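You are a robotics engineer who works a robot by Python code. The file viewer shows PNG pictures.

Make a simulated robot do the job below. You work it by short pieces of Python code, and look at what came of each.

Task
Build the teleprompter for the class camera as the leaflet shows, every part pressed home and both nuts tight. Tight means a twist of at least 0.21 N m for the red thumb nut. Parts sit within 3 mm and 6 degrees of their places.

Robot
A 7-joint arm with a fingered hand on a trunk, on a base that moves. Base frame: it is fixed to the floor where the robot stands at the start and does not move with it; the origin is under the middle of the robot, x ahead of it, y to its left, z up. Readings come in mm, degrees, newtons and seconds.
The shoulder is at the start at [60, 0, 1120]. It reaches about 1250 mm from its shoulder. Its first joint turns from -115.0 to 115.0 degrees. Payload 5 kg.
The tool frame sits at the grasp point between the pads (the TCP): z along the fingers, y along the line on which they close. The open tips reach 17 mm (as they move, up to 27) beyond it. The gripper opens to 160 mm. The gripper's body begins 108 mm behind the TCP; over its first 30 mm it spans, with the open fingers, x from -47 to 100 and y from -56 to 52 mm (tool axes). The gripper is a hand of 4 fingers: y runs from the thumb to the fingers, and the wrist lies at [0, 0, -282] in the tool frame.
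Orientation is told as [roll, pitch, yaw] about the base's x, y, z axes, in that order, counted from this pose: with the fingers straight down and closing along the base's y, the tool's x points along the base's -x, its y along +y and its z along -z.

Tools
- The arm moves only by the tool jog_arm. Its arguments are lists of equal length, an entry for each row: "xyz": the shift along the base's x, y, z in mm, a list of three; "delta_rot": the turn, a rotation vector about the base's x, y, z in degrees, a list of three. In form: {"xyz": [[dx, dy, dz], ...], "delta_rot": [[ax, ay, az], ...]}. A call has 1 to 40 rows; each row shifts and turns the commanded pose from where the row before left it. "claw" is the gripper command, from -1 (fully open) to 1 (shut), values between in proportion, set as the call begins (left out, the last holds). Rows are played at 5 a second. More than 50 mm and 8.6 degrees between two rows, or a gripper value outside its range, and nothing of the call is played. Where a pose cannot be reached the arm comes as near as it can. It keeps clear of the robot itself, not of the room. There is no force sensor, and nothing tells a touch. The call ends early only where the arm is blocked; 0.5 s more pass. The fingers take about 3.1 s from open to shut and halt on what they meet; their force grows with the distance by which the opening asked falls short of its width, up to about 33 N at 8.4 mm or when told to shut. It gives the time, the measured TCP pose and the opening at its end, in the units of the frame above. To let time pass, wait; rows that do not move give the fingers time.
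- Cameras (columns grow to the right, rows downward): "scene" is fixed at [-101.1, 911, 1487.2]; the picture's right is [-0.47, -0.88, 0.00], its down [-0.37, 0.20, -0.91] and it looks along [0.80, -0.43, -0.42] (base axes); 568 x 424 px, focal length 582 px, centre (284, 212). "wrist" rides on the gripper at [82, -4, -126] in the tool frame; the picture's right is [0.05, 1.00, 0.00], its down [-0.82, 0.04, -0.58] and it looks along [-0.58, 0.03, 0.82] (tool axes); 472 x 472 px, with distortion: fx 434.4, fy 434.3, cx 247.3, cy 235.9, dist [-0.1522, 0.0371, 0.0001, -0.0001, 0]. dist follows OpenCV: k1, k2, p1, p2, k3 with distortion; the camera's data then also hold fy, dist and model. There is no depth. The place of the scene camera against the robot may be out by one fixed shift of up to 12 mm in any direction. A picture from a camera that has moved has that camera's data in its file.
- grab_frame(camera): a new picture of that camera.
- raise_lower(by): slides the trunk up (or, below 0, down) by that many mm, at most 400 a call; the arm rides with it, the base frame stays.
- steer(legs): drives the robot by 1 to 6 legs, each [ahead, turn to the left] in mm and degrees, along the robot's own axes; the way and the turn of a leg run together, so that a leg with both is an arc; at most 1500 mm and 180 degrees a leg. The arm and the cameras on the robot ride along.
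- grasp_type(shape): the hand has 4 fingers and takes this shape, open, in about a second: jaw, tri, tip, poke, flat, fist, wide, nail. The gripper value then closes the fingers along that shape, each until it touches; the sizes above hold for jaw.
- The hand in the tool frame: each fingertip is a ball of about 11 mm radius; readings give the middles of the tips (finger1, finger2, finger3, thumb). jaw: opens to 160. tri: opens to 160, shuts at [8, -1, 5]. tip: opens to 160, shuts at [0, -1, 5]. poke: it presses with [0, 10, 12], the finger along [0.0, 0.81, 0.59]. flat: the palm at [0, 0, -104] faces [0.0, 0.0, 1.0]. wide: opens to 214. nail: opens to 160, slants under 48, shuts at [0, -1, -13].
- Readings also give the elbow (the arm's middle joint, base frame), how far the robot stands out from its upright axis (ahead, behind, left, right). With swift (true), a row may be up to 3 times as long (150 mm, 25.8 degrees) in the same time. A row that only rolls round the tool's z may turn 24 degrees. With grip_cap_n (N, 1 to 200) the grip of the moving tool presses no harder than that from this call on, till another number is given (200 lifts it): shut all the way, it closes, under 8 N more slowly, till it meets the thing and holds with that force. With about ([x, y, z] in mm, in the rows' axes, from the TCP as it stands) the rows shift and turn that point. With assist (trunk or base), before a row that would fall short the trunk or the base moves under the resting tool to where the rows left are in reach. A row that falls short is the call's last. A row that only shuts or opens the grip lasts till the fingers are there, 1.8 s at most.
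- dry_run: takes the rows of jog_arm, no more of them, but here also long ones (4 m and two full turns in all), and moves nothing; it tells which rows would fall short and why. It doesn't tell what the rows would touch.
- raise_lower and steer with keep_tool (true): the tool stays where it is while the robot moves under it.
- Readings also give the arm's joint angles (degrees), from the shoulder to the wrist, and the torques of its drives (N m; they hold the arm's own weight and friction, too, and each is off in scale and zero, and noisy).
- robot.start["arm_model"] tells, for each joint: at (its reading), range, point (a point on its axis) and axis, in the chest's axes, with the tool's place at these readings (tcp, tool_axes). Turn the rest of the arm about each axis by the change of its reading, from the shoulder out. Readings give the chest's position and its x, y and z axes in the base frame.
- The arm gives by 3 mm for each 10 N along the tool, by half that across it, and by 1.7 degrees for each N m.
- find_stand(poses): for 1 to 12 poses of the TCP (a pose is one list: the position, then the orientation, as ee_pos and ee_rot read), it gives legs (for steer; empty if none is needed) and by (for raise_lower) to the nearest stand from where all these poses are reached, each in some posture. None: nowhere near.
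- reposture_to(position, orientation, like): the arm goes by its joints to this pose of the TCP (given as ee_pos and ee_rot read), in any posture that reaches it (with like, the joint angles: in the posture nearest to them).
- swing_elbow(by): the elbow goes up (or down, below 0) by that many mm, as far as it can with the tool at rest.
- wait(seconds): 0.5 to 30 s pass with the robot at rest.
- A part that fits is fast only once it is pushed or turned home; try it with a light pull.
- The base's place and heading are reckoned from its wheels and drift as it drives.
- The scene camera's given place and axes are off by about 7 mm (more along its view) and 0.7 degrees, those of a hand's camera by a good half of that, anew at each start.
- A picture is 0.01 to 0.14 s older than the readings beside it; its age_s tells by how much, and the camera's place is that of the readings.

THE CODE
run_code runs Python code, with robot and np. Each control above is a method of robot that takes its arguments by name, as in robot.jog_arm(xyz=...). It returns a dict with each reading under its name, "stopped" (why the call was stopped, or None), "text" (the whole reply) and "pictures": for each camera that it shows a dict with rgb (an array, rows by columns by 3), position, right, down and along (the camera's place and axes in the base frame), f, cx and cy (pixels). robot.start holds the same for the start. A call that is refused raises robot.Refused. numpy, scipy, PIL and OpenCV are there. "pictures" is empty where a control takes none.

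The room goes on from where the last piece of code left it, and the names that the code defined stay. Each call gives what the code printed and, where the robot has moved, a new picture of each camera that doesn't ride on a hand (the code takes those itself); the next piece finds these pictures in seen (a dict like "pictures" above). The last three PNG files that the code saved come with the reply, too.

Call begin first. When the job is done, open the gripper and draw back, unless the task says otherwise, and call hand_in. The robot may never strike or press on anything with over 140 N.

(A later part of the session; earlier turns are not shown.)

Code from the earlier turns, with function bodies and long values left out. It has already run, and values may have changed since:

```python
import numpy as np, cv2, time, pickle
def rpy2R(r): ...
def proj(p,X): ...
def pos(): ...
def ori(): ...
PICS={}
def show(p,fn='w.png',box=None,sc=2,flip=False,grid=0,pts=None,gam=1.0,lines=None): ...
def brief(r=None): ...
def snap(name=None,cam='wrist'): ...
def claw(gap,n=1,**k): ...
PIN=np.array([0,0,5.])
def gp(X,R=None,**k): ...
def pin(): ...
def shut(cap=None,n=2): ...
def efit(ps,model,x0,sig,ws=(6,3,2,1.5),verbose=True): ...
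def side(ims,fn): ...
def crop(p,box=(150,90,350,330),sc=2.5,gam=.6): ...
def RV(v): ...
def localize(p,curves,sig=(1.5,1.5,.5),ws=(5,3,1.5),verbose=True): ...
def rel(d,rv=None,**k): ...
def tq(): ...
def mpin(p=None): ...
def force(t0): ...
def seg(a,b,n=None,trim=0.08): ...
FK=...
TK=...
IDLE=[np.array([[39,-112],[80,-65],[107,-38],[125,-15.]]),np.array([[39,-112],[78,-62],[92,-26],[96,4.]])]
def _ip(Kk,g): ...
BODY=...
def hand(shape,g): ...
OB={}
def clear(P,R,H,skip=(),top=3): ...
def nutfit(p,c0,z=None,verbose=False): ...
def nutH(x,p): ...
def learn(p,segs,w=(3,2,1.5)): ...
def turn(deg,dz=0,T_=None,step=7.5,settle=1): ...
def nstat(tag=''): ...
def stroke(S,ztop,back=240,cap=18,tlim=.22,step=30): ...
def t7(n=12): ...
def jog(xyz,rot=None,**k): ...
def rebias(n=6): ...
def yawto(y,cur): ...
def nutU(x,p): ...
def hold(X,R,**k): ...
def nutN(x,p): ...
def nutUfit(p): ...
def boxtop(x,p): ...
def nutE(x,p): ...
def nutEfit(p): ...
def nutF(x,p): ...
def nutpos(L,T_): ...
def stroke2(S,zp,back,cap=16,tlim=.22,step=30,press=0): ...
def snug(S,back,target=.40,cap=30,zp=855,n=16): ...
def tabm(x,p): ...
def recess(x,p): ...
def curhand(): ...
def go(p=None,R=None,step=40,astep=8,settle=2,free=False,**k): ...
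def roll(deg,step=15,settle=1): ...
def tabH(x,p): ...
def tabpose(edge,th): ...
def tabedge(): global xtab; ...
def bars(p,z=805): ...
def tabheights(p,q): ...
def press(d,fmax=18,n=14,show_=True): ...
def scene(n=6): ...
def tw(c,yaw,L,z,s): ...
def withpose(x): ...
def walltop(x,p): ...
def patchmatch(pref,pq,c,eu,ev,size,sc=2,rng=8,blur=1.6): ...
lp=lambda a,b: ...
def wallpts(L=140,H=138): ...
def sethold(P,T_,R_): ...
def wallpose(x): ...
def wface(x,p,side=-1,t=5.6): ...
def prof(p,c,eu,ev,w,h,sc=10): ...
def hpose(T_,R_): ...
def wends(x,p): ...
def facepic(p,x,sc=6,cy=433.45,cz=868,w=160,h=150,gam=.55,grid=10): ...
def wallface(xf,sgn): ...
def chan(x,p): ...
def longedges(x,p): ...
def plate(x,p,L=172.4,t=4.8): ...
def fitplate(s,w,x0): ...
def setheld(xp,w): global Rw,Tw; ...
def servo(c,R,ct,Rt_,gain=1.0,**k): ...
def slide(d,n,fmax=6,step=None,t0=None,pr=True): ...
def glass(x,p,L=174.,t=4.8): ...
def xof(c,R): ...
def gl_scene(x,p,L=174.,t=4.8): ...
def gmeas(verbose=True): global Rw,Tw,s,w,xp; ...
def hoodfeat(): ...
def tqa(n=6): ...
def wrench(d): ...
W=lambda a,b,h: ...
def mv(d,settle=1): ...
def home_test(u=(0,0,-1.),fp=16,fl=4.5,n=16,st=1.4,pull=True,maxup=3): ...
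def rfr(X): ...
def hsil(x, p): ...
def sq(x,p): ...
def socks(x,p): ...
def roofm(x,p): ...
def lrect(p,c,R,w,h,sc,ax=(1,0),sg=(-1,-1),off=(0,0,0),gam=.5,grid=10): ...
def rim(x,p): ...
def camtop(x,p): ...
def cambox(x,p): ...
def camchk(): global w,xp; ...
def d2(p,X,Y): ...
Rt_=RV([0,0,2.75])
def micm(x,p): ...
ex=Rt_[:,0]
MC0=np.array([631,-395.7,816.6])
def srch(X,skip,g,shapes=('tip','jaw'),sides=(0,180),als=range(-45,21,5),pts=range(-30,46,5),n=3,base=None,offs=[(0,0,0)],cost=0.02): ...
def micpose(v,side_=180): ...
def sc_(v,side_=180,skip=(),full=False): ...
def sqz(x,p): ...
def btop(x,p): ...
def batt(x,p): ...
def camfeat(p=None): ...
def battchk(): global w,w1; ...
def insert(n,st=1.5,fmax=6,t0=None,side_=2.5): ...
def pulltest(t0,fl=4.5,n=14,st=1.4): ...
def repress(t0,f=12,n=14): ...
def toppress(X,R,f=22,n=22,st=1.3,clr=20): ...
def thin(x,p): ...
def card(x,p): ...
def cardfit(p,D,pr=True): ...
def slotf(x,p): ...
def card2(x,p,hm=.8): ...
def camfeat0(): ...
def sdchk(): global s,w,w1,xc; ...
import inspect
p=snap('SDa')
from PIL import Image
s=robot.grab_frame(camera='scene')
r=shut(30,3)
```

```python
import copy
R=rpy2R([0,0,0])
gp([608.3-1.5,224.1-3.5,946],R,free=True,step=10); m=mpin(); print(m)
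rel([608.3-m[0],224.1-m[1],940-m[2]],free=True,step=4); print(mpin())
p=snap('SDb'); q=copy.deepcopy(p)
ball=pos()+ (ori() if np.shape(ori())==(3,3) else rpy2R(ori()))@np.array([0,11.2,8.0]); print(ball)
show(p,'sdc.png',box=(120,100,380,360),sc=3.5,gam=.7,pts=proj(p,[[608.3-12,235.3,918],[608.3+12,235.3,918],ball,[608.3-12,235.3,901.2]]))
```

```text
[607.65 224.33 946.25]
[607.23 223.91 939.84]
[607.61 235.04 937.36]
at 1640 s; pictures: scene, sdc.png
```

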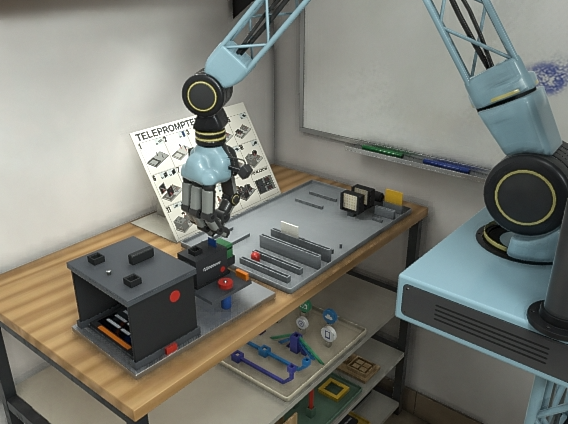

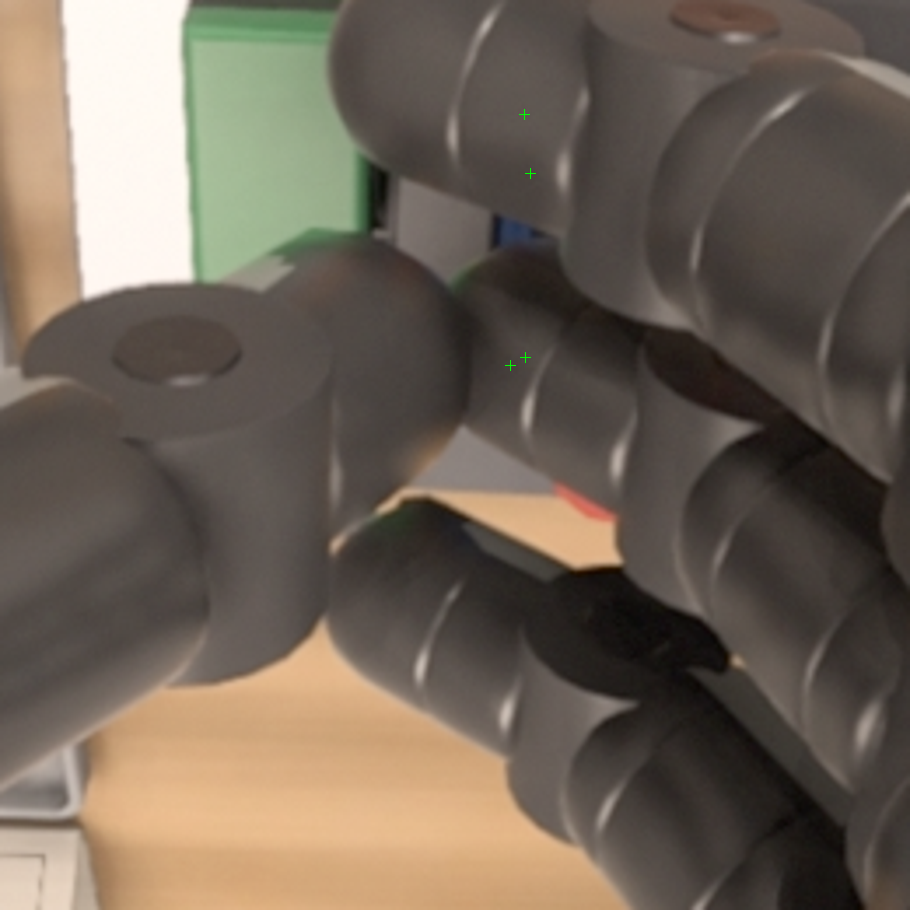

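```python
t0=tq(); out=[]
for i in range(24):
    mv([0,0,-1.2]); F=force(t0); out.append((mpin().round(1).tolist(),F[:3].round(1).tolist()))
    print(out[-1])
    if F[2]>15: break
mv([0,0,0],2)
print(mpin(),force(t0)[:3])
mv([0,0,6]); mv([0,0,12]); 
rel([0,0,20],free=True)
claw(70,3)
p=snap('SDc'); show(p,'sdd.png',box=(150,30,400,280),sc=3.5,gam=.7)
```

```text
([609.0, 224.3, 937.5], [-0.2, 0.6, -1.1])
([608.1, 225.0, 936.1], [0.3, -0.4, -0.5])
([608.8, 224.9, 934.7], [-0.3, -0.5, -0.2])
([609.1, 223.9, 935.4], [0.3, -0.1, 0.2])
([609.2, 224.1, 935.3], [-0.3, 0.1, 1.7])
([608.9, 224.5, 934.7], [0.4, 0.3, 6.5])
([609.5, 224.7, 934.4], [-0.1, 0.2, 8.4])
([609.3, 224.4, 934.4], [2.0, 0.4, 10.6])
([609.7, 224.2, 933.7], [1.8, 0.7, 13.4])
([609.2, 224.8, 933.1], [0.1, 0.3, 16.0])
[609.15 224.85 933.15] [ 0.27  0.73 16.06]
at 1660 s; pictures: scene, sdd.png
```

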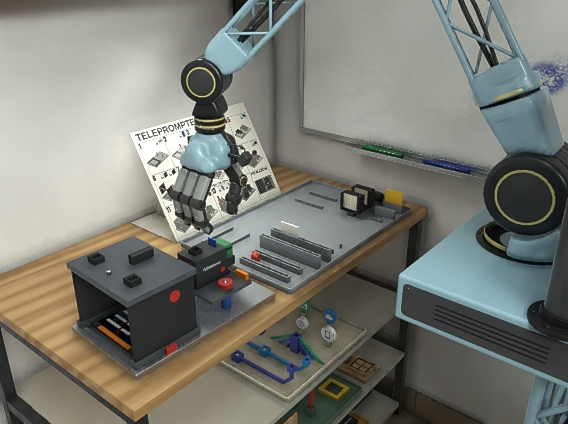

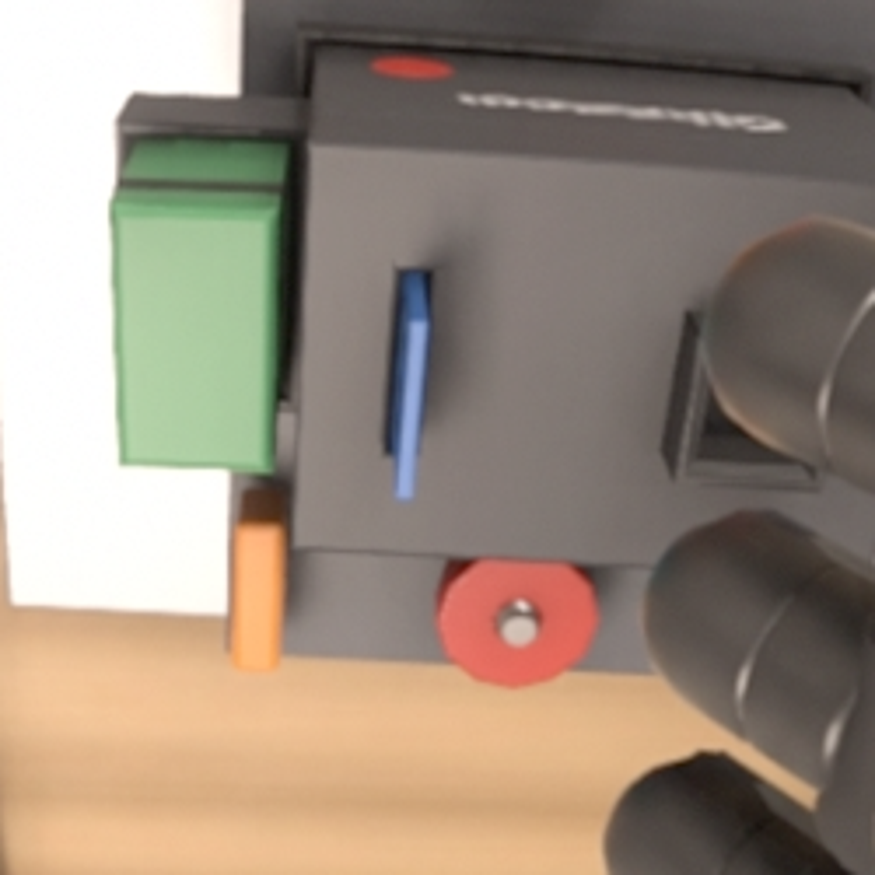

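```python
def sdm(x,p):
    cx,cy,z,L,t=x[:5]; W=lambda a,b,h=0:np.array([cx+a*L/2,cy+b*t/2,z-h])
    return [seg(W(-1,-1),W(1,-1),12),seg(W(1,1),W(-1,1),12),seg(W(1,-1),W(1,1),3,.3),seg(W(-1,-1),W(-1,1),3,.3)]
ims=[]
for n in ['SDa','SDc']:
    q=copy.deepcopy(PICS[n]); d=localize(q,camfeat0())
    im=lrect(q,np.array([608.3,235.3,901.2]),np.eye(3),40,70,10,ax=(1,0),sg=(1,1),gam=.7,grid=5)
    ims.append(im); print(q['position'])
side(ims,'sde.png')
print([k for k in PICS])
```

```text
fit [-0.3   0.04 -0.65] med|res| 0.19 px, n 49/52
[ 529.63  233.03 1098.65]
fit [ 0.31 -0.07 -2.27] med|res| 0.16 px, n 49/52
[ 531.14  222.51 1091.33]
['L0', 'LF0_40', 'LF0_-35', 'LF0_-115', 'LF0_-195', 'LF0_-270', 'LF1_-270', 'LF1_-195', 'LF1_-115', 'LF1_-35', 'LF1_40', 'T420', 'T250', 'T60', 'T-130', 'T-330', 'C0', 'K0', 'K1', 'K2', 'K3', 'K4', 'K5', 'K6', 'K7', 'K8', 'K9', 'K10', 'K11', 'K12', 'K13', 'B0', 'B1', 'B2', 'B3', 'B4', 'B5', 'B6', 'Y0', 'Y1', 'Y2', 'Y3', 'Y4', 'Y5', 'Y6', 'Y7', 'Y8', 'Y9', 'Y10', 'Y11', 'Y12', 'g', 'g0', 'g1', 'g2', 'h', 's1', 'n1', 'n2', 'Z0', 'Z1', 'Z2', 't1', 't2', 't3', 't4', 'tb', 'tb2', 'tb3', 'tb4', 'w0', 'w1', 'w2', 'sRed0', 'w3', 'w4', 'sRed1', 'w5', 'w6', 'w7', 'w8', 'w9', 'w9b', 'H0', 'H1', 'H2', 'H3', 'H4', 'J0', 'J1', 'wa', 'wb', 'H5', 'R0', 'R1', 'R2', 'Q0', 'Q1', 'Q2', 'V0', 'V1', 'V2', 'U0', 'U1', 'U2', 'M0', 'M1', 'M2', 'M3', 'm', 'SDa', 'SDb', 'SDc']
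at 1660 s; pictures: sde.png
```

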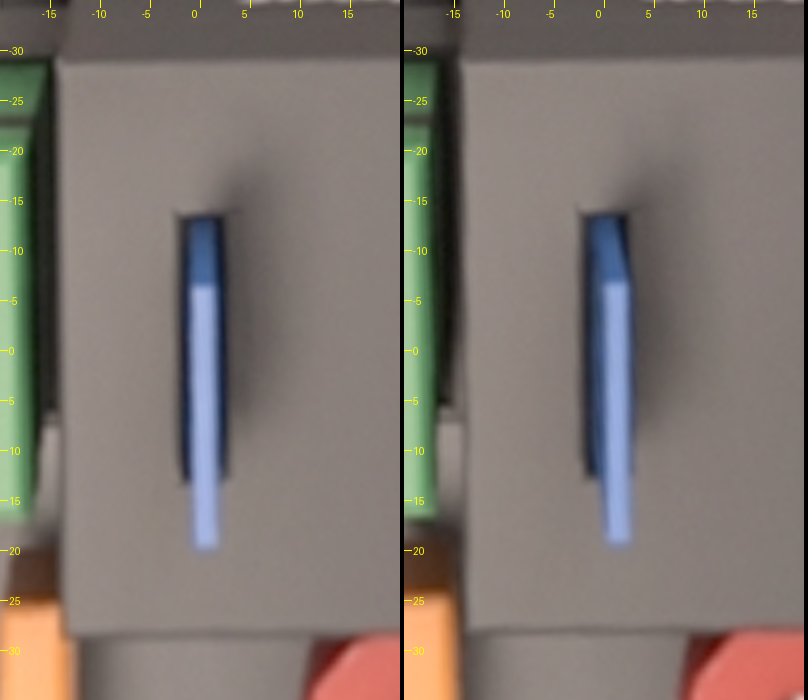

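```python
claw(16,4)
R=rpy2R([5,0,0])
gp([608.3-1.2,235.3-3.5,935],R,free=True,step=10); m=mpin(); print(m)
rel([608.3-m[0],235.3-m[1],923-m[2]],free=True,step=4); print(mpin())
t0=tq()
for i in range(10):
    mv([0,0,-1.1]); F=force(t0); print(mpin().round(1),F[:3].round(1))
    if F[2]>2.0: break
mv([0,0,1.5],2); print(mpin(),force(t0)[:3])
r=shut(10,3); print(r['finger_gap'],r['fingertips'],force(t0)[:3],mpin())
p=snap('SDd'); show(p,'sdf.png',box=(120,100,380,360),sc=3,gam=.7)
```

```text
[607.68 235.16 934.28]
[608.12 235.45 923.  ]
[608.8 236.3 922.1] [ 0.1 -0.1  0.2]
[607.7 235.1 921. ] [ 0.1 -0.1  0.9]
[609.5 234.8 919.7] [ 0.4 -0.8  0.1]
[609.  235.  918.3] [ 0.4 -0.3 -1.2]
[607.8 235.9 917.4] [ 0.5 -0.2  1.1]
[608.6 236.1 916.2] [ 0.3 -0.3  0.4]
[608.4 235.4 915.4] [0.4 0.3 0.8]
[608.4 235.3 915.3] [-0.2 -0.4  2.7]
[608.68 236.6  917.17] [ 0.9   0.02 -0.47]
0.2 [[30.0, 6.9, 5.4], [-0.5, 10.8, 7.3], [-30.4, 3.9, 4.6], [0.7, -11.5, 3.6]] [-0.44 -5.2  -0.41] [608.28 234.4  915.92]
at 1671 s; pictures: scene, sdf.png
```

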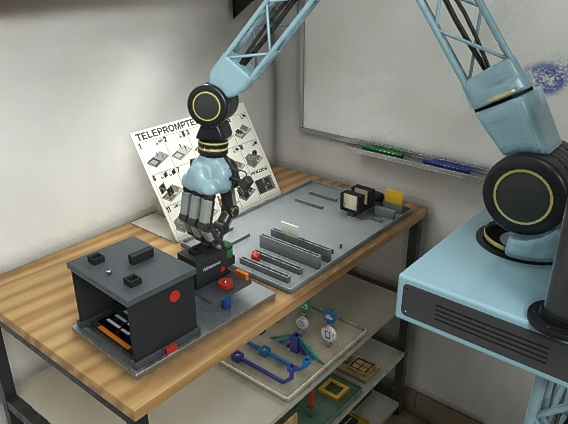

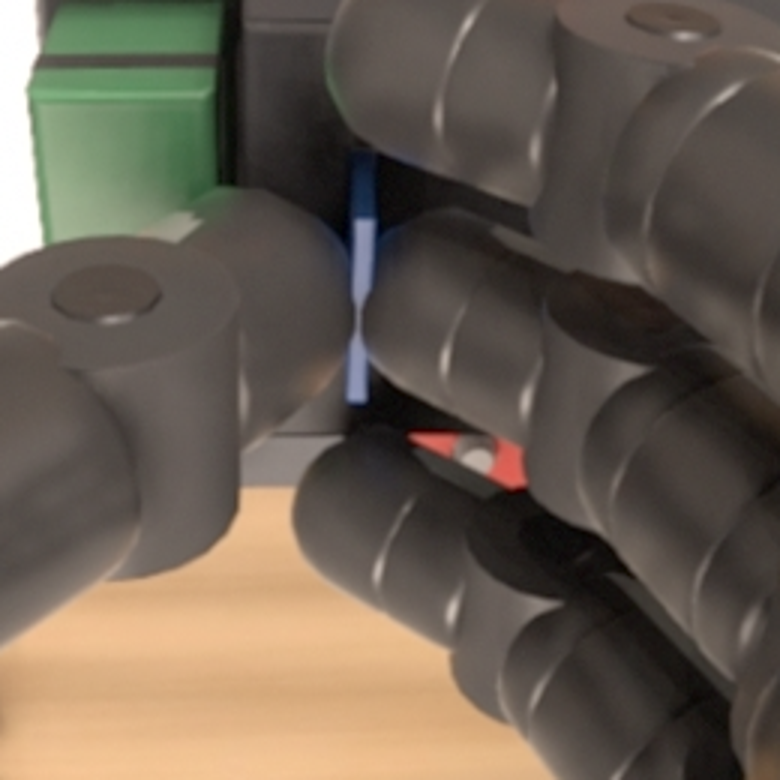

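```python
mv([0,-1.2,0],2); print(force(t0)[:3],mpin())
z0=mpin()[2]; n=0
for j in range(5):
    mv([0,0,1.0],2); n+=1; f=force(t0); print(round(mpin()[2]-z0,1),f[:3].round(1))
    if f[2]<-3.5: break
p2=snap('SDe')
side([crop(p,(170,110,310,290),4),crop(p2,(170,110,310,290),4)],'sdg.png')
```

```text
[ 1.88 -4.3  -0.37] [608.23 234.11 915.88]
0.3 [ 2.6 -3.4 -2.8]
0.3 [ 0.1 -4.9 -2.8]
1.3 [ 1.8 -4.  -2.6]
1.4 [-0.2 -4.8 -5.3]
at 1675 s; pictures: scene, sdg.png
```

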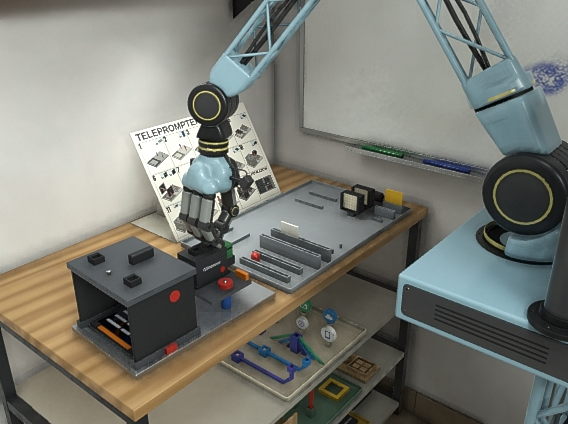

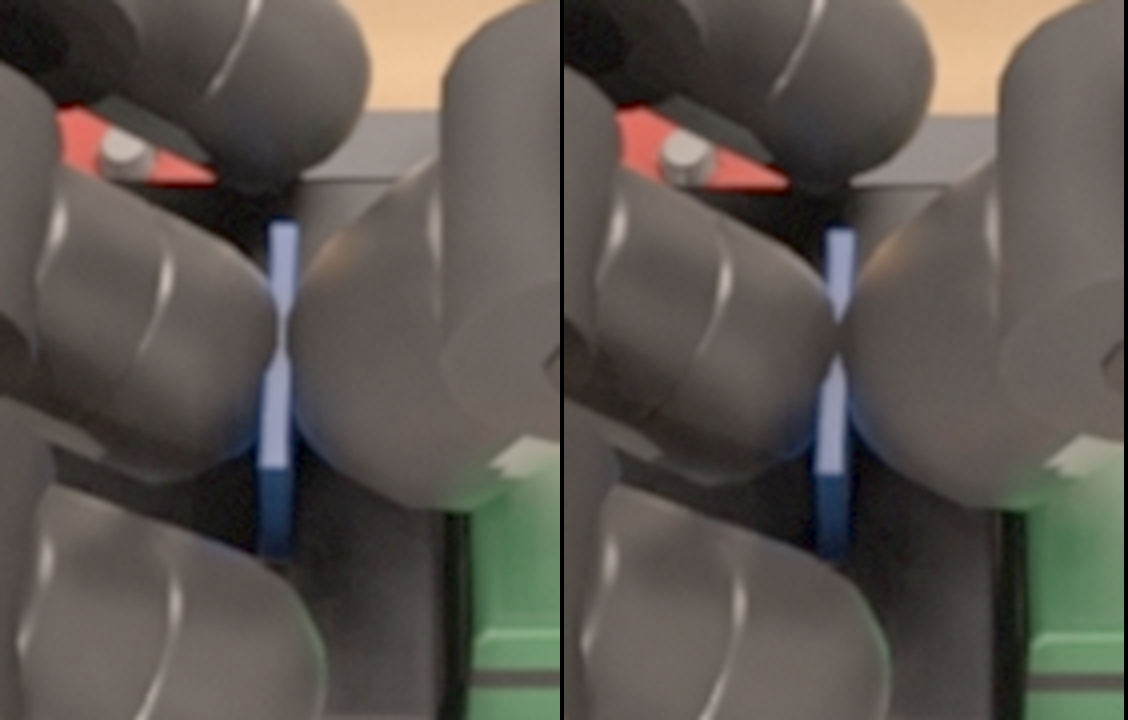

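```python
mv([0,0,-4],2); print(force(t0)[:3],mpin())
for j in range(6):
    f=force(t0)
    if abs(f[1])<1.2: break
    mv([0,np.clip(f[1]*.4,-1.2,1.2),0],2); print(force(t0)[:3].round(1),mpin().round(1))
p=snap('SDd'); z0=mpin()[2]
for j in range(6):
    mv([0,0,1.0],2); f=force(t0); print(round(mpin()[2]-z0,1),f[:3].round(1))
    if f[2]<-3.8: break
p2=snap('SDe')
side([crop(p,(170,110,310,290),4),crop(p2,(170,110,310,290),4)],'sdh.png')
mv([0,0,-(j+1)],2); print(force(t0)[:3])
```

```text
[-0.51 -5.14  3.5 ] [608.48 232.78 917.49]
[ 0.3 -3.3  2.8] [608.3 232.8 917.1]
[ 0.6 -2.7  3.9] [608.3 232.4 916.9]
[0.7 1.1 1.1] [608.1 231.9 916.3]
-0.0 [1.  0.7 1.9]
0.4 [ 0.1 -0.3 -3.6]
2.2 [0.8 1.2 1.8]
2.3 [0.3 1.4 1. ]
3.6 [ 0.6  0.6 -0.9]
4.6 [ 0.6  0.9 -0.8]
[1.89 2.34 3.64]
at 1683 s; pictures: scene, sdh.png
```

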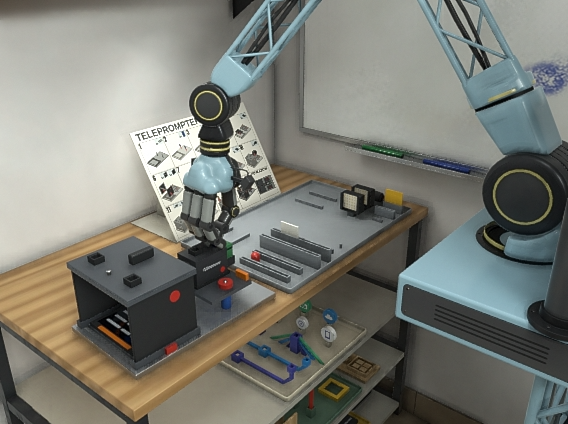

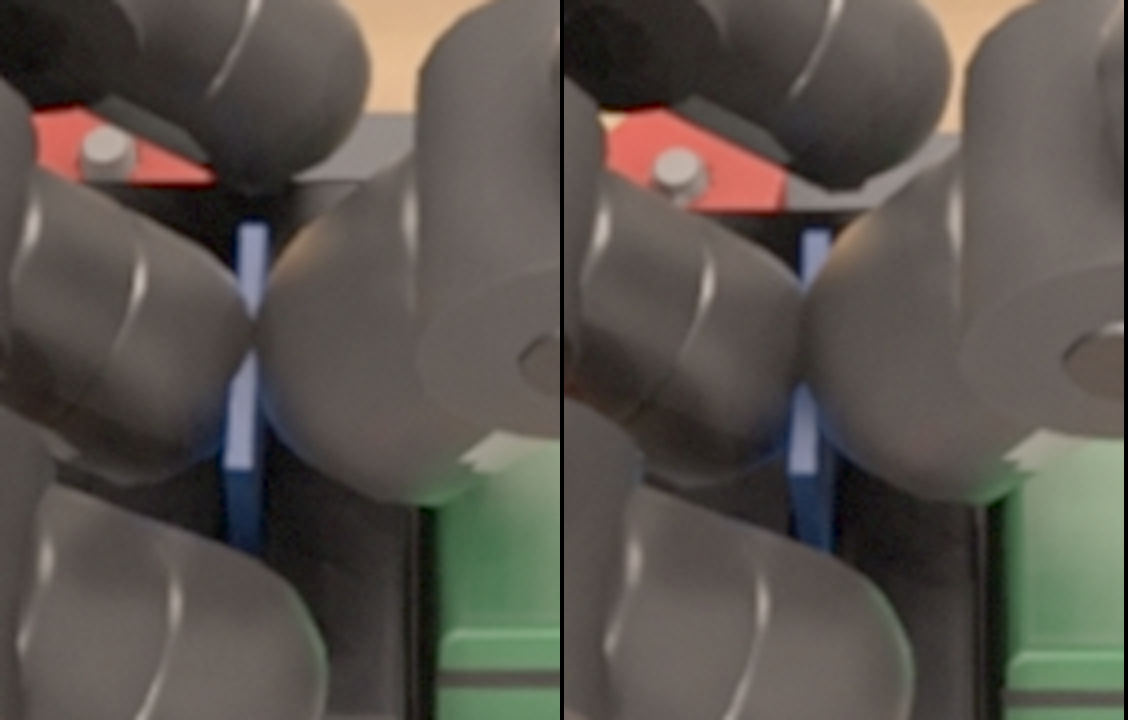

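```python
claw(20,4); rel([0,0,15],free=True,step=8); 
gp([608.3-1.5,231,968],rpy2R([0,0,0]),free=True); claw(70,4)
def sdh(name):
    p=snap(name); q=copy.deepcopy(p); localize(q,camfeat0(),verbose=False)
    x=efit(q,sdm,[608.1,235.3,917,24,2.1],[.01,1,3,.01,.3],ws=(3,2,1.5),verbose=False); print('card',x)
    return lrect(q,np.array([608.3,235.3,901.2]),np.eye(3),30,60,10,ax=(1,0),sg=(1,1),gam=.7,grid=5)
im1=sdh('SDf')
shut(30,3)
gp([608.3-1.5,224.1-3.5,946],rpy2R([0,0,0]),free=True,step=10); m=mpin()
rel([608.3-m[0],224.1-m[1],940-m[2]],free=True,step=4); print(mpin())
t0=tq()
for i in range(30):
    mv([0,0,-1.0]); F=force(t0); print(mpin().round(1),F[:3].round(1))
    if F[2]>21: break
mv([0,0,0],2); mv([0,0,7]); mv([0,0,12]); 
gp([608.3-1.5,231,968],rpy2R([0,0,0]),free=True); claw(70,4)
im2=sdh('SDg'); side([im1,im2],'sdi.png')
```

```text
card [608.1  234.55 915.67  24.     1.94]
[607.72 224.67 941.03]
[608.4 224.5 939.5] [ 0.7 -0.7  0.1]
[608.6 224.3 939.2] [ 0.3 -0.4 -0.3]
[608.6 224.3 939.3] [ 0.6 -0.4  0.1]
[607.8 224.8 937. ] [-0.1 -0.2  1.2]
[608.  224.7 936. ] [ 0.1 -0.2  1.5]
[608.1 224.9 935.8] [-0.3 -0.8  0.9]
[608.6 225.1 934.3] [ 0.6 -0.7  1.5]
[608.6 225.2 934. ] [ 0.8 -0.5  3.8]
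[608.7 225.3 933.8] [ 0.7 -1.1  6.2]
[608.4 225.4 933.8] [-0.5 -0.6  8.7]
[608.4 225.  933.8] [ 0.  -0.4  9.6]
[608.5 225.2 933.7] [ 0.1 -0.6 12.8]
[608.4 225.  934. ] [ 0.3 -0.4 14.3]
[608.4 224.7 933.8] [ 0.3 -0.6 17. ]
[608.8 224.9 933.1] [-0.  -0.9 20.2]
[608.6 224.8 933.1] [ 1.6 -0.2 22.4]
card [608.1  235.75 915.95  24.     2.08]
at 1719 s; pictures: scene, sdi.png
```

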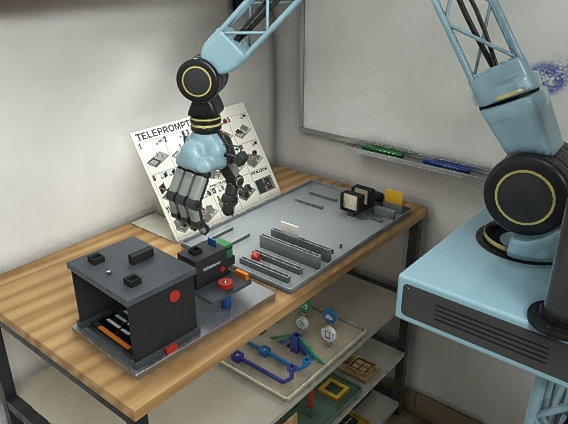

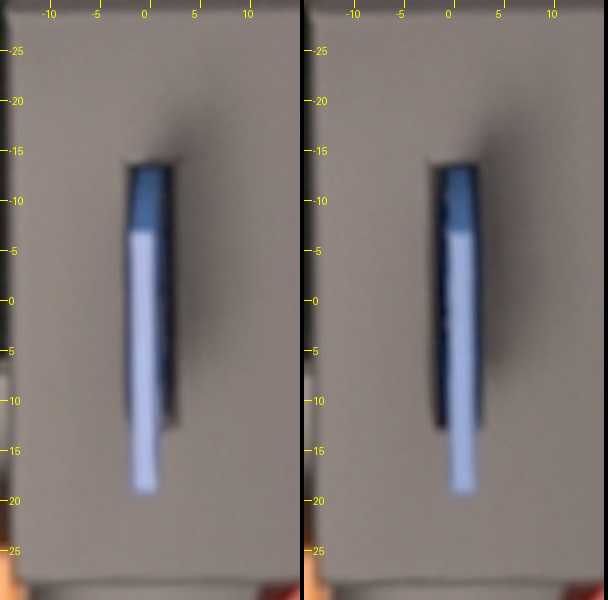

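```python
OB['sd']=(np.array([608.1,235.3,908.5]),np.array([12,1.5,7.5]),np.eye(3))
for k,(c,h,Q) in OB.items(): print(k,c.round(1),(2*h).round(1),round(float(np.degrees(np.arctan2(Q[1,0],Q[0,0]))),1))
for n in ['M0','M1','M2','M3']: print(n,PICS[n]['position'],PICS[n]['along'])
g=lambda n:(255*(PICS[n]['rgb']/255.)**.6).astype(np.uint8)
Image.fromarray(np.vstack([np.hstack([g('M0'),g('M1')]),np.hstack([g('M2'),g('M3')])])).resize((1416,1416),Image.BICUBIC).save('mm.png')
print(BODY.shape, IDLE)
```

```text
floor [ 670.  -140.   762.5] [345. 570.  45.] 2.7
table [760.  35. 761.] [ 550. 1020.   42.] 2.7
red [520.2 433.4 864.8] [ 12.  140.  139.5] 0.0
blue [696.6 433.4 864.8] [ 12.  140.  139.5] 0.0
back [608.4 373.6 871.2] [172.4   5.  126.3] 0.0
glass [608.4 444.2 872.9] [174.    5.  149.3] 0.0
glassH [597.5 -36.3 801.8] [180.   12.   33.5] 2.7
L1 [ 623.9 -295.2  824.6] [61.  22.  55.2] 2.7
L2 [ 626.6 -349.5  824.6] [61.  22.  55.2] 2.7
mic [ 652.5 -394.7  816.6] [43. 20. 20.] 2.7
fy [ 554.3 -395.9  816.4] [54.   3.  62.8] 2.7
leaf [948.2 -69.1 903.8] [430. 340.  20.] -85.8
plat [608.1 264.  839. ] [176. 110.  14.] 0.0
nutF [676.1 263.3 849. ] [30. 30. 16.] 0.0
nutN [540.1 263.3 849. ] [30. 30. 16.] 0.0
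rimF [ 865.3 -330.   790. ] [  2. 200.  10.] 2.7
bar [ 761.  -269.5  790. ] [98.  7. 10.] 2.7
shelf [ 408.1 -478.3  924. ] [700.  70.  24.] 2.7
wall [ 758.4 -529.9 1200. ] [2400.  100. 2400.] 2.7
bar2 [ 764. -342.  790.] [98.  7. 10.] 2.7
base [608.1 335.  788.2] [214.  358.   12.5] 0.0
railN [517.  433.5 801. ] [ 14.6 149.   14. ] 0.0
railF [699.6 433.5 801. ] [ 14.6 149.   14. ] 0.0
xbar [608.1 373.5 801. ] [170.  12.  14.] 0.0
tally [638.4  79.1 798.5] [20. 20. 27.] 2.7
tablet [608.4 439.5 799.8] [156.  103.   11.6] 0.0
redH [590.   98.2 792.5] [148.  12.  15.] 2.7
blueH [593.   50.  792.5] [148.  12.  15.] 2.7
backH [594.3   6.  801.8] [182.   12.   33.5] 2.7
roof [608.4 433.5 932.4] [196.  148.   11.6] 0.0
roofH [608.4 408.4 947.8] [13.  50.  19.5] 0.0
sockF [666.5 468.3 944.4] [22.4 22.4 12.7] 0.0
sockN [550.3 468.3 944.4] [22.4 22.4 12.7] 0.0
pin [608.4 478.5 942.5] [7. 7. 9.] 0.0
cam [608.1 263.6 870.6] [58.  84.5 61.2] 0.0
lens [608.1 330.6 871. ] [48. 50. 48.] 0.0
camB [608.6 207.3 857.5] [44.5 28.  19. ] 0.0
shoe [608.1 281.6 906.1] [20.5 20.5 10.2] 0.0
L1lip [ 623.3 -281.7  824.2] [62.   5.  54.5] 2.7
L2lip [ 625.9 -336.   824.2] [62.   5.  54.5] 2.7
L1f [ 623.9 -295.2  791. ] [21. 21. 12.] 2.7
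L2f [ 626.6 -349.5  791. ] [21. 21. 12.] 2.7
fwH [ 552.  -351.   795.5] [61.   9.5 21. ] 2.7
fyH [ 554.3 -395.9  795.5] [61.   9.5 21. ] 2.7
sdH [ 550.  -312.4  789.5] [31.  9.  9.] 2.7
foam [ 611.5 -396.6  816.6] [39.  28.6 28.7] 2.7
micH [ 641.  -395.2  792. ] [21. 21. 14.] 2.7
rimR [ 691.3 -420.4  789.8] [350.    4.    9.5] 2.7
batt [608.6 207.3 873.3] [38.  22.  44.6] 0.5
fw [630.  -35.2 816.6] [54.   5.  63.2] 2.7
sd [608.1 235.3 908.5] [24.  3. 15.] 0.0
M0 [ 533.05   42.09 1031.67] [ 0.04 -0.58 -0.81]
M1 [ 559.67 -199.21 1022.17] [ 0.04 -0.58 -0.82]
M2 [ 639.9  -249.32 1041.43] [ 0.04 -0.58 -0.82]
M3 [ 559.12 -284.34 1050.57] [ 0.04 -0.58 -0.82]
Traceback (most recent call last):
  File "code250", line 6, in <module>
    print(BODY.shape, IDLE)
          ^^^^^^^^^^
AttributeError: 'list' object has no attribute 'shape'
at 1719 s; pictures: mm.png
```

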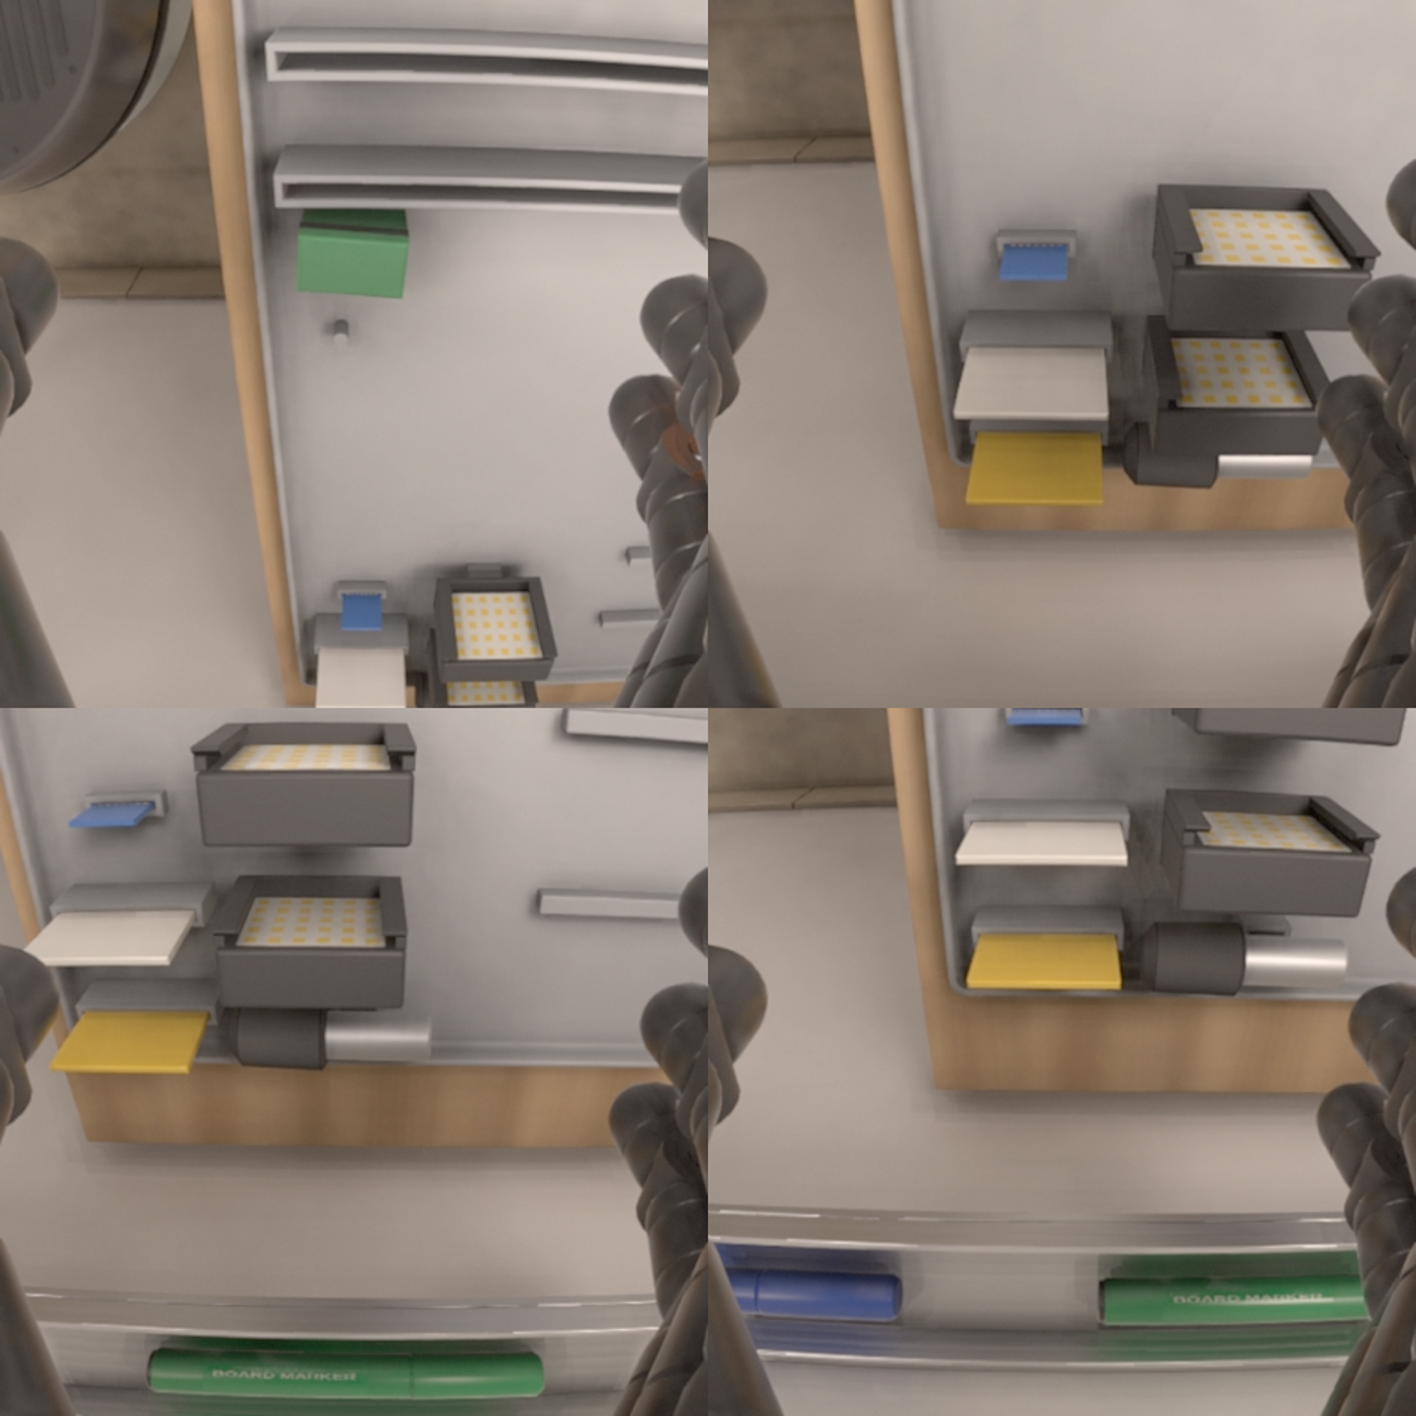

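```python
L2c=np.array([626.6,-349.5,838.]); L1c=np.array([623.9,-295.2,838.])
print('L2 across x')
B=Rt_@RV([0,0,-90])
# in this base: al turns about -y(tray), pt about +x(tray)
srch(L2c,{'L2','L2lip','L2f'},76,als=range(-20,21,10),pts=range(-30,31,5),base=B,offs=[(0,0,0),(0,0,-8)])
print('L1 across x')
srch(L1c,{'L1','L1lip','L1f'},76,als=range(-20,21,10),pts=range(-30,31,5),base=B,n=2)
print('mic, no L2')
srch(MC0,{'L2','L2lip','mic','foam'},40,als=range(-40,1,4),pts=range(-20,31,5),offs=[(10,0,0),(16,0,0),(22,0,0)],n=4)
print('mic, no L2, no L1')
srch(MC0,{'L2','L2lip','L1','L1lip','mic','foam'},40,als=range(-40,1,4),pts=range(-20,31,5),offs=[(10,0,0),(16,0,0),(22,0,0)],n=2)
```

```text
L2 across x
('tip', 0, 0, 0, (0, 0, 0)) [(20.5, 'fwH', 'thumb'), (23.3, 'foam', 'thumb'), (27.3, 'mic', 'f2')]
('tip', 0, 0, 0, (0, 0, -8)) [(12.5, 'fwH', 'thumb'), (22.4, 'foam', 'thumb'), (25.9, 'mic', 'f2')]
('tip', 0, 0, -5, (0, 0, 0)) [(20.5, 'fwH', 'thumb'), (23.3, 'foam', 'thumb'), (27.2, 'mic', 'f2')]
('tip', 180, -20, 0, (0, 0, 0)) [(13.8, 'shelf', 'body'), (15.8, 'fy', 'f1idle'), (24.0, 'mic', 'thumb')]
('tip', 180, -20, -5, (0, 0, 0)) [(18.2, 'fy', 'f1idle'), (21.0, 'shelf', 'body'), (24.0, 'mic', 'thumb')]
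('tip', 180, -20, -5, (0, 0, -8)) [(11.1, 'fy', 'f1idle'), (13.0, 'shelf', 'body'), (16.2, 'floor', 'thumb')]
('jaw', 0, 10, 0, (0, 0, 0)) [(9.4, 'mic', 'f3'), (11.3, 'L1', 'f1'), (11.7, 'fwH', 'thumb')]
('jaw', 0, 0, -15, (0, 0, 0)) [(9.1, 'mic', 'f3'), (12.6, 'L1', 'f1'), (20.5, 'fwH', 'thumb')]
('jaw', 0, 10, -5, (0, 0, 0)) [(11.7, 'fwH', 'thumb'), (11.8, 'L1', 'f1'), (11.8, 'mic', 'f3')]
('jaw', 180, -20, -20, (0, 0, 0)) [(10.1, 'fy', 'f1'), (13.5, 'L1', 'f3'), (22.3, 'foam', 'f1')]
('jaw', 180, -20, -25, (0, 0, 0)) [(12.6, 'fy', 'f1'), (14.4, 'L1', 'f3'), (24.1, 'floor', 'thumb')]
('jaw', 180, -10, -30, (0, 0, 0)) [(8.9, 'fy', 'f1'), (16.1, 'L1', 'f3'), (20.3, 'foam', 'f1')]
L1 across x
('tip', 0, 0, 0, (0, 0, 0)) [(30.6, 'L2lip', 'thumb'), (33.9, 'bar', 'f1idle'), (34.2, 'sdH', 'thumb')]
('tip', 0, 0, -5, (0, 0, 0)) [(30.7, 'L2lip', 'thumb'), (31.3, 'bar', 'f1idle'), (34.2, 'sdH', 'thumb')]
('tip', 180, 0, 0, (0, 0, 0)) [(26.7, 'fwH', 'f1idle'), (30.5, 'L2lip', 'thumb'), (34.5, 'sdH', 'f2')]
('tip', 180, 0, -5, (0, 0, 0)) [(29.1, 'fwH', 'f1idle'), (30.6, 'L2lip', 'thumb'), (34.5, 'sdH', 'f2')]
('jaw', 0, 0, 10, (0, 0, 0)) [(8.9, 'L2lip', 'f3'), (12.1, 'L2', 'f3'), (34.2, 'sdH', 'thumb')]
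('jaw', 0, 0, -15, (0, 0, 0)) [(9.0, 'L2lip', 'f3'), (12.1, 'L2', 'f3'), (33.6, 'floor', 'f1')]
('jaw', 180, 0, 0, (0, 0, 0)) [(8.8, 'L2lip', 'f1'), (11.8, 'L2', 'f1'), (24.9, 'fwH', 'f1')]
('jaw', 180, 0, 10, (0, 0, 0)) [(9.0, 'L2lip', 'f1'), (12.2, 'L2', 'f1'), (20.1, 'shelf', 'body')]
mic, no L2
('tip', 0, -8, -20, (10, 0, 0)) [(-15.5, 'L1', 'f1idle'), (-13.6, 'shelf', 'thumb'), (-12.7, 'L1lip', 'f1idle')]
('tip', 0, -12, -20, (10, 0, 0)) [(-15.5, 'L1', 'f1idle'), (-13.2, 'L1lip', 'f1idle'), (-8.7, 'shelf', 'thumb')]
('tip', 0, -8, -20, (16, 0, 0)) [(-15.8, 'L1', 'f1idle'), (-13.6, 'shelf', 'thumb'), (-12.7, 'L1lip', 'f1idle')]
('tip', 0, -4, -20, (10, 0, 0)) [(-15.9, 'L1', 'f1idle'), (-13.3, 'shelf', 'thumb'), (-12.5, 'L1lip', 'f1idle')]
('tip', 180, -32, 0, (10, 0, 0)) [(-15.9, 'wall', 'f1idle'), (-15.3, 'shelf', 'f1idle'), (-15.2, 'L1', 'thumb')]
('tip', 180, -32, 0, (16, 0, 0)) [(-15.9, 'wall', 'f1idle'), (-15.3, 'shelf', 'f1idle'), (-15.2, 'L1', 'thumb')]
('tip', 180, -32, 0, (22, 0, 0)) [(-15.9, 'wall', 'f1idle'), (-15.3, 'shelf', 'f1idle'), (-15.2, 'L1', 'thumb')]
('tip', 180, -36, 0, (10, 0, 0)) [(-17.0, 'L1', 'thumb'), (-16.8, 'shelf', 'f1idle'), (-9.9, 'wall', 'f3idle')]
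('jaw', 0, -20, 25, (10, 0, 0)) [(-2.3, 'floor', 'f3'), (-2.3, 'shelf', 'thumb'), (-1.6, 'L1', 'f1')]
('jaw', 0, -20, 25, (16, 0, 0)) [(-2.3, 'floor', 'f3'), (-2.3, 'shelf', 'thumb'), (-1.6, 'L1', 'f1')]
('jaw', 0, -20, 25, (22, 0, 0)) [(-2.3, 'floor', 'f3'), (-2.3, 'shelf', 'thumb'), (-1.6, 'L1', 'f1')]
('jaw', 0, -24, 0, (10, 0, 0)) [(-3.2, 'shelf', 'thumb'), (-2.6, 'L1', 'f2'), (-1.7, 'L2f', 'f2')]
('jaw', 180, -28, 25, (22, 0, 0)) [(3.5, 'shelf', 'f3'), (3.9, 'L1', 'thumb'), (4.0, 'L2f', 'thumb')]
('jaw', 180, -28, 30, (22, 0, 0)) [(3.5, 'shelf', 'f3'), (4.0, 'L2f', 'thumb'), (4.6, 'floor', 'thumb')]
('jaw', 180, -32, 25, (22, 0, 0)) [(2.6, 'floor', 'thumb'), (3.6, 'L1', 'thumb'), (3.9, 'L2f', 'thumb')]
('jaw', 180, -32, 30, (22, 0, 0)) [(2.6, 'floor', 'thumb'), (4.0, 'L2f', 'thumb'), (5.2, 'micH', 'thumb')]
mic, no L2, no L1
('tip', 0, -16, 0, (10, 0, 0)) [(-7.6, 'shelf', 'thumb'), (-4.6, 'floor', 'f1idle'), (-3.6, 'L1f', 'f1idle')]
('tip', 0, -16, -5, (10, 0, 0)) [(-7.7, 'shelf', 'thumb'), (-7.1, 'floor', 'f1idle'), (-4.1, 'table', 'f1idle')]
('tip', 180, -32, 0, (10, 0, 0)) [(-15.9, 'wall', 'f1idle'), (-15.3, 'shelf', 'f1idle'), (-5.8, 'L2f', 'thumb')]
('tip', 180, -32, 0, (16, 0, 0)) [(-15.9, 'wall', 'f1idle'), (-15.3, 'shelf', 'f1idle'), (-2.5, 'L2f', 'thumb')]
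('jaw', 0, -28, 15, (16, 0, 0)) [(-1.9, 'shelf', 'thumb'), (-1.1, 'floor', 'f3'), (0.3, 'L2f', 'f2')]
('jaw', 0, -28, 15, (22, 0, 0)) [(-1.9, 'shelf', 'thumb'), (-1.1, 'floor', 'f3'), (1.9, 'table', 'f3')]
('jaw', 180, -28, 5, (22, 0, 0)) [(3.7, 'L2f', 'thumb'), (4.6, 'shelf', 'f3'), (4.7, 'floor', 'thumb')]
('jaw', 180, -28, 10, (22, 0, 0)) [(3.8, 'L2f', 'thumb'), (4.0, 'shelf', 'f3'), (4.7, 'floor', 'thumb')]
at 1719 s; pictures: none, as the robot has not moved
```

```python
print('yellow across width')
srch(np.array([554.3,-395.9,842.]),{'fy'},62,shapes=('tip',),sides=(0,),als=range(-10,11,5),pts=range(-35,1,5),base=B,n=6,cost=.01)
print('mic lengthwise')
srch(MC0+ex*2,{'fy','mic','foam'},92,shapes=('tip',),sides=(0,),als=range(-10,11,5),pts=range(-35,1,5),base=B,n=8,offs=[(0,0,0),(0,0,3),(0,0,5)],cost=.01)
print('place')
for g_ in (80,88):
  for pt in (-15,-20,-25):
    for al in (-10,-5,0,5):
        Rk=RV([0,0,-92.75])@B@RV([al,0,0])@RV([0,pt,0])@rpy2R([0,0,0]); X=np.array([608,281.6+8,932.4+3])
        print(g_,pt,al,clear(X-Rk@PIN,Rk,hand('tip',g_),(),3))
print(_ip(TK,80),_ip(FK,80),IDLE)
```

```text
yellow across width
('tip', 0, 10, 0, (0, 0, 0)) [(-3.0, 'L2', 'f1idle'), (-2.8, 'shelf', 'f3idle'), (6.5, 'foam', 'f2')]
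('tip', 0, 10, -5, (0, 0, 0)) [(-5.5, 'L2', 'f1idle'), (2.6, 'shelf', 'f3idle'), (6.5, 'foam', 'f2')]
('tip', 0, 10, -10, (0, 0, 0)) [(-7.5, 'L2', 'f1idle'), (6.5, 'foam', 'f2'), (7.2, 'shelf', 'f3idle')]
('tip', 0, 10, -20, (0, 0, 0)) [(-7.9, 'L2', 'f1idle'), (6.6, 'foam', 'f2'), (12.0, 'L2lip', 'f1idle')]
('tip', 0, 10, -15, (0, 0, 0)) [(-8.1, 'L2', 'f1idle'), (6.6, 'foam', 'f2'), (10.9, 'shelf', 'f3idle')]
('tip', 0, 5, 0, (0, 0, 0)) [(-8.8, 'L2', 'f1idle'), (-2.8, 'shelf', 'f3idle'), (2.9, 'foam', 'f2')]
mic lengthwise
('tip', 0, -5, -10, (0, 0, 5)) [(8.5, 'shelf', 'body'), (9.1, 'bar2', 'f1idle'), (9.2, 'fyH', 'thumb')]
('tip', 0, -5, -15, (0, 0, 5)) [(7.8, 'bar2', 'f1idle'), (9.2, 'fyH', 'thumb'), (10.8, 'floor', 'f1idle')]
('tip', 0, -5, -10, (0, 0, 3)) [(7.2, 'fyH', 'thumb'), (7.8, 'bar2', 'f1idle'), (8.1, 'shelf', 'body')]
('tip', 0, -5, -20, (0, 0, 5)) [(7.0, 'bar2', 'f1idle'), (8.2, 'floor', 'f1idle'), (9.1, 'fyH', 'thumb')]
('tip', 0, -5, -15, (0, 0, 3)) [(6.6, 'bar2', 'f1idle'), (7.2, 'fyH', 'thumb'), (8.8, 'floor', 'f1idle')]
('tip', 0, -5, -20, (0, 0, 3)) [(6.0, 'bar2', 'f1idle'), (6.2, 'floor', 'f1idle'), (7.1, 'fyH', 'thumb')]
('tip', 0, -5, -25, (0, 0, 5)) [(5.8, 'floor', 'f1idle'), (6.7, 'bar2', 'f1idle'), (8.8, 'table', 'f1idle')]
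('tip', 0, -10, -10, (0, 0, 5)) [(4.5, 'bar2', 'f1idle'), (5.1, 'floor', 'f1idle'), (5.8, 'rimR', 'f3idle')]
place
80 -15 -10 [(np.float64(-0.5), 'sd', 'f2'), (np.float64(7.3), 'roof', 'thumb'), (np.float64(8.3), 'batt', 'f1idle')]
80 -15 -5 [(np.float64(3.6), 'sd', 'f2'), (np.float64(5.4), 'roof', 'thumb'), (np.float64(15.8), 'batt', 'f1idle')]
80 -15 0 [(np.float64(3.6), 'roof', 'thumb'), (np.float64(7.9), 'sd', 'f2'), (np.float64(15.9), 'back', 'thumb')]
80 -15 5 [(np.float64(1.4), 'roof', 'thumb'), (np.float64(12.3), 'sd', 'f2'), (np.float64(13.6), 'back', 'thumb')]
80 -20 -10 [(np.float64(-0.5), 'sd', 'f2'), (np.float64(5.8), 'batt', 'f1idle'), (np.float64(7.2), 'roof', 'thumb')]
80 -20 -5 [(np.float64(3.6), 'sd', 'f2'), (np.float64(5.4), 'roof', 'thumb'), (np.float64(13.2), 'batt', 'f1idle')]
80 -20 0 [(np.float64(3.6), 'roof', 'thumb'), (np.float64(7.9), 'sd', 'f2'), (np.float64(15.8), 'back', 'thumb')]
80 -20 5 [(np.float64(1.3), 'roof', 'thumb'), (np.float64(12.3), 'sd', 'f2'), (np.float64(13.4), 'back', 'thumb')]
80 -25 -10 [(np.float64(-0.4), 'sd', 'f2'), (np.float64(3.3), 'batt', 'f1idle'), (np.float64(7.2), 'roof', 'thumb')]
80 -25 -5 [(np.float64(3.6), 'sd', 'f2'), (np.float64(5.4), 'roof', 'thumb'), (np.float64(10.6), 'batt', 'f1idle')]
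80 -25 0 [(np.float64(3.6), 'roof', 'thumb'), (np.float64(7.9), 'sd', 'f2'), (np.float64(15.8), 'back', 'thumb')]
80 -25 5 [(np.float64(1.1), 'roof', 'thumb'), (np.float64(12.3), 'sd', 'f2'), (np.float64(13.2), 'back', 'thumb')]
88 -15 -10 [(np.float64(-1.7), 'sd', 'f2'), (np.float64(4.0), 'roof', 'thumb'), (np.float64(8.3), 'batt', 'f1idle')]
88 -15 -5 [(np.float64(1.5), 'roof', 'thumb'), (np.float64(3.0), 'sd', 'f2'), (np.float64(13.8), 'back', 'thumb')]
88 -15 0 [(np.float64(-0.1), 'roof', 'thumb'), (np.float64(7.7), 'sd', 'f2'), (np.float64(12.2), 'back', 'thumb')]
88 -15 5 [(np.float64(-2.2), 'roof', 'thumb'), (np.float64(10.1), 'back', 'thumb'), (np.float64(12.2), 'roofH', 'thumb')]
88 -20 -10 [(np.float64(-1.7), 'sd', 'f2'), (np.float64(4.0), 'roof', 'thumb'), (np.float64(5.8), 'batt', 'f1idle')]
88 -20 -5 [(np.float64(1.5), 'roof', 'thumb'), (np.float64(3.0), 'sd', 'f2'), (np.float64(13.2), 'batt', 'f1idle')]
88 -20 0 [(np.float64(-0.1), 'roof', 'thumb'), (np.float64(7.8), 'sd', 'f2'), (np.float64(12.2), 'back', 'thumb')]
88 -20 5 [(np.float64(-2.2), 'roof', 'thumb'), (np.float64(10.1), 'back', 'thumb'), (np.float64(12.5), 'sd', 'f2')]
88 -25 -10 [(np.float64(-1.7), 'sd', 'f2'), (np.float64(3.3), 'batt', 'f1idle'), (np.float64(3.9), 'roof', 'thumb')]
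88 -25 -5 [(np.float64(1.5), 'roof', 'thumb'), (np.float64(3.0), 'sd', 'f2'), (np.float64(10.6), 'batt', 'f1idle')]
88 -25 0 [(np.float64(-0.2), 'roof', 'thumb'), (np.float64(7.8), 'sd', 'f2'), (np.float64(12.1), 'back', 'thumb')]
88 -25 5 [(np.float64(-2.3), 'roof', 'thumb'), (np.float64(10.0), 'back', 'thumb'), (np.float64(12.5), 'sd', 'f2')]
[[ -35.  -113. ]
 [ -73.8  -60. ]
 [ -59.6  -22.8]
 [ -52.5    4. ]] [[  40.  -112. ]
 [  68.8  -56.6]
 [  63.4  -17. ]
 [  50.5    6. ]] [array([[  39., -112.],
       [  80.,  -65.],
       [ 107.,  -38.],
       [ 125.,  -15.]]), array([[  39., -112.],
       [  78.,  -62.],
       [  92.,  -26.],
       [  96.,    4.]])]
at 1719 s; pictures: none, as the robot has not moved
```

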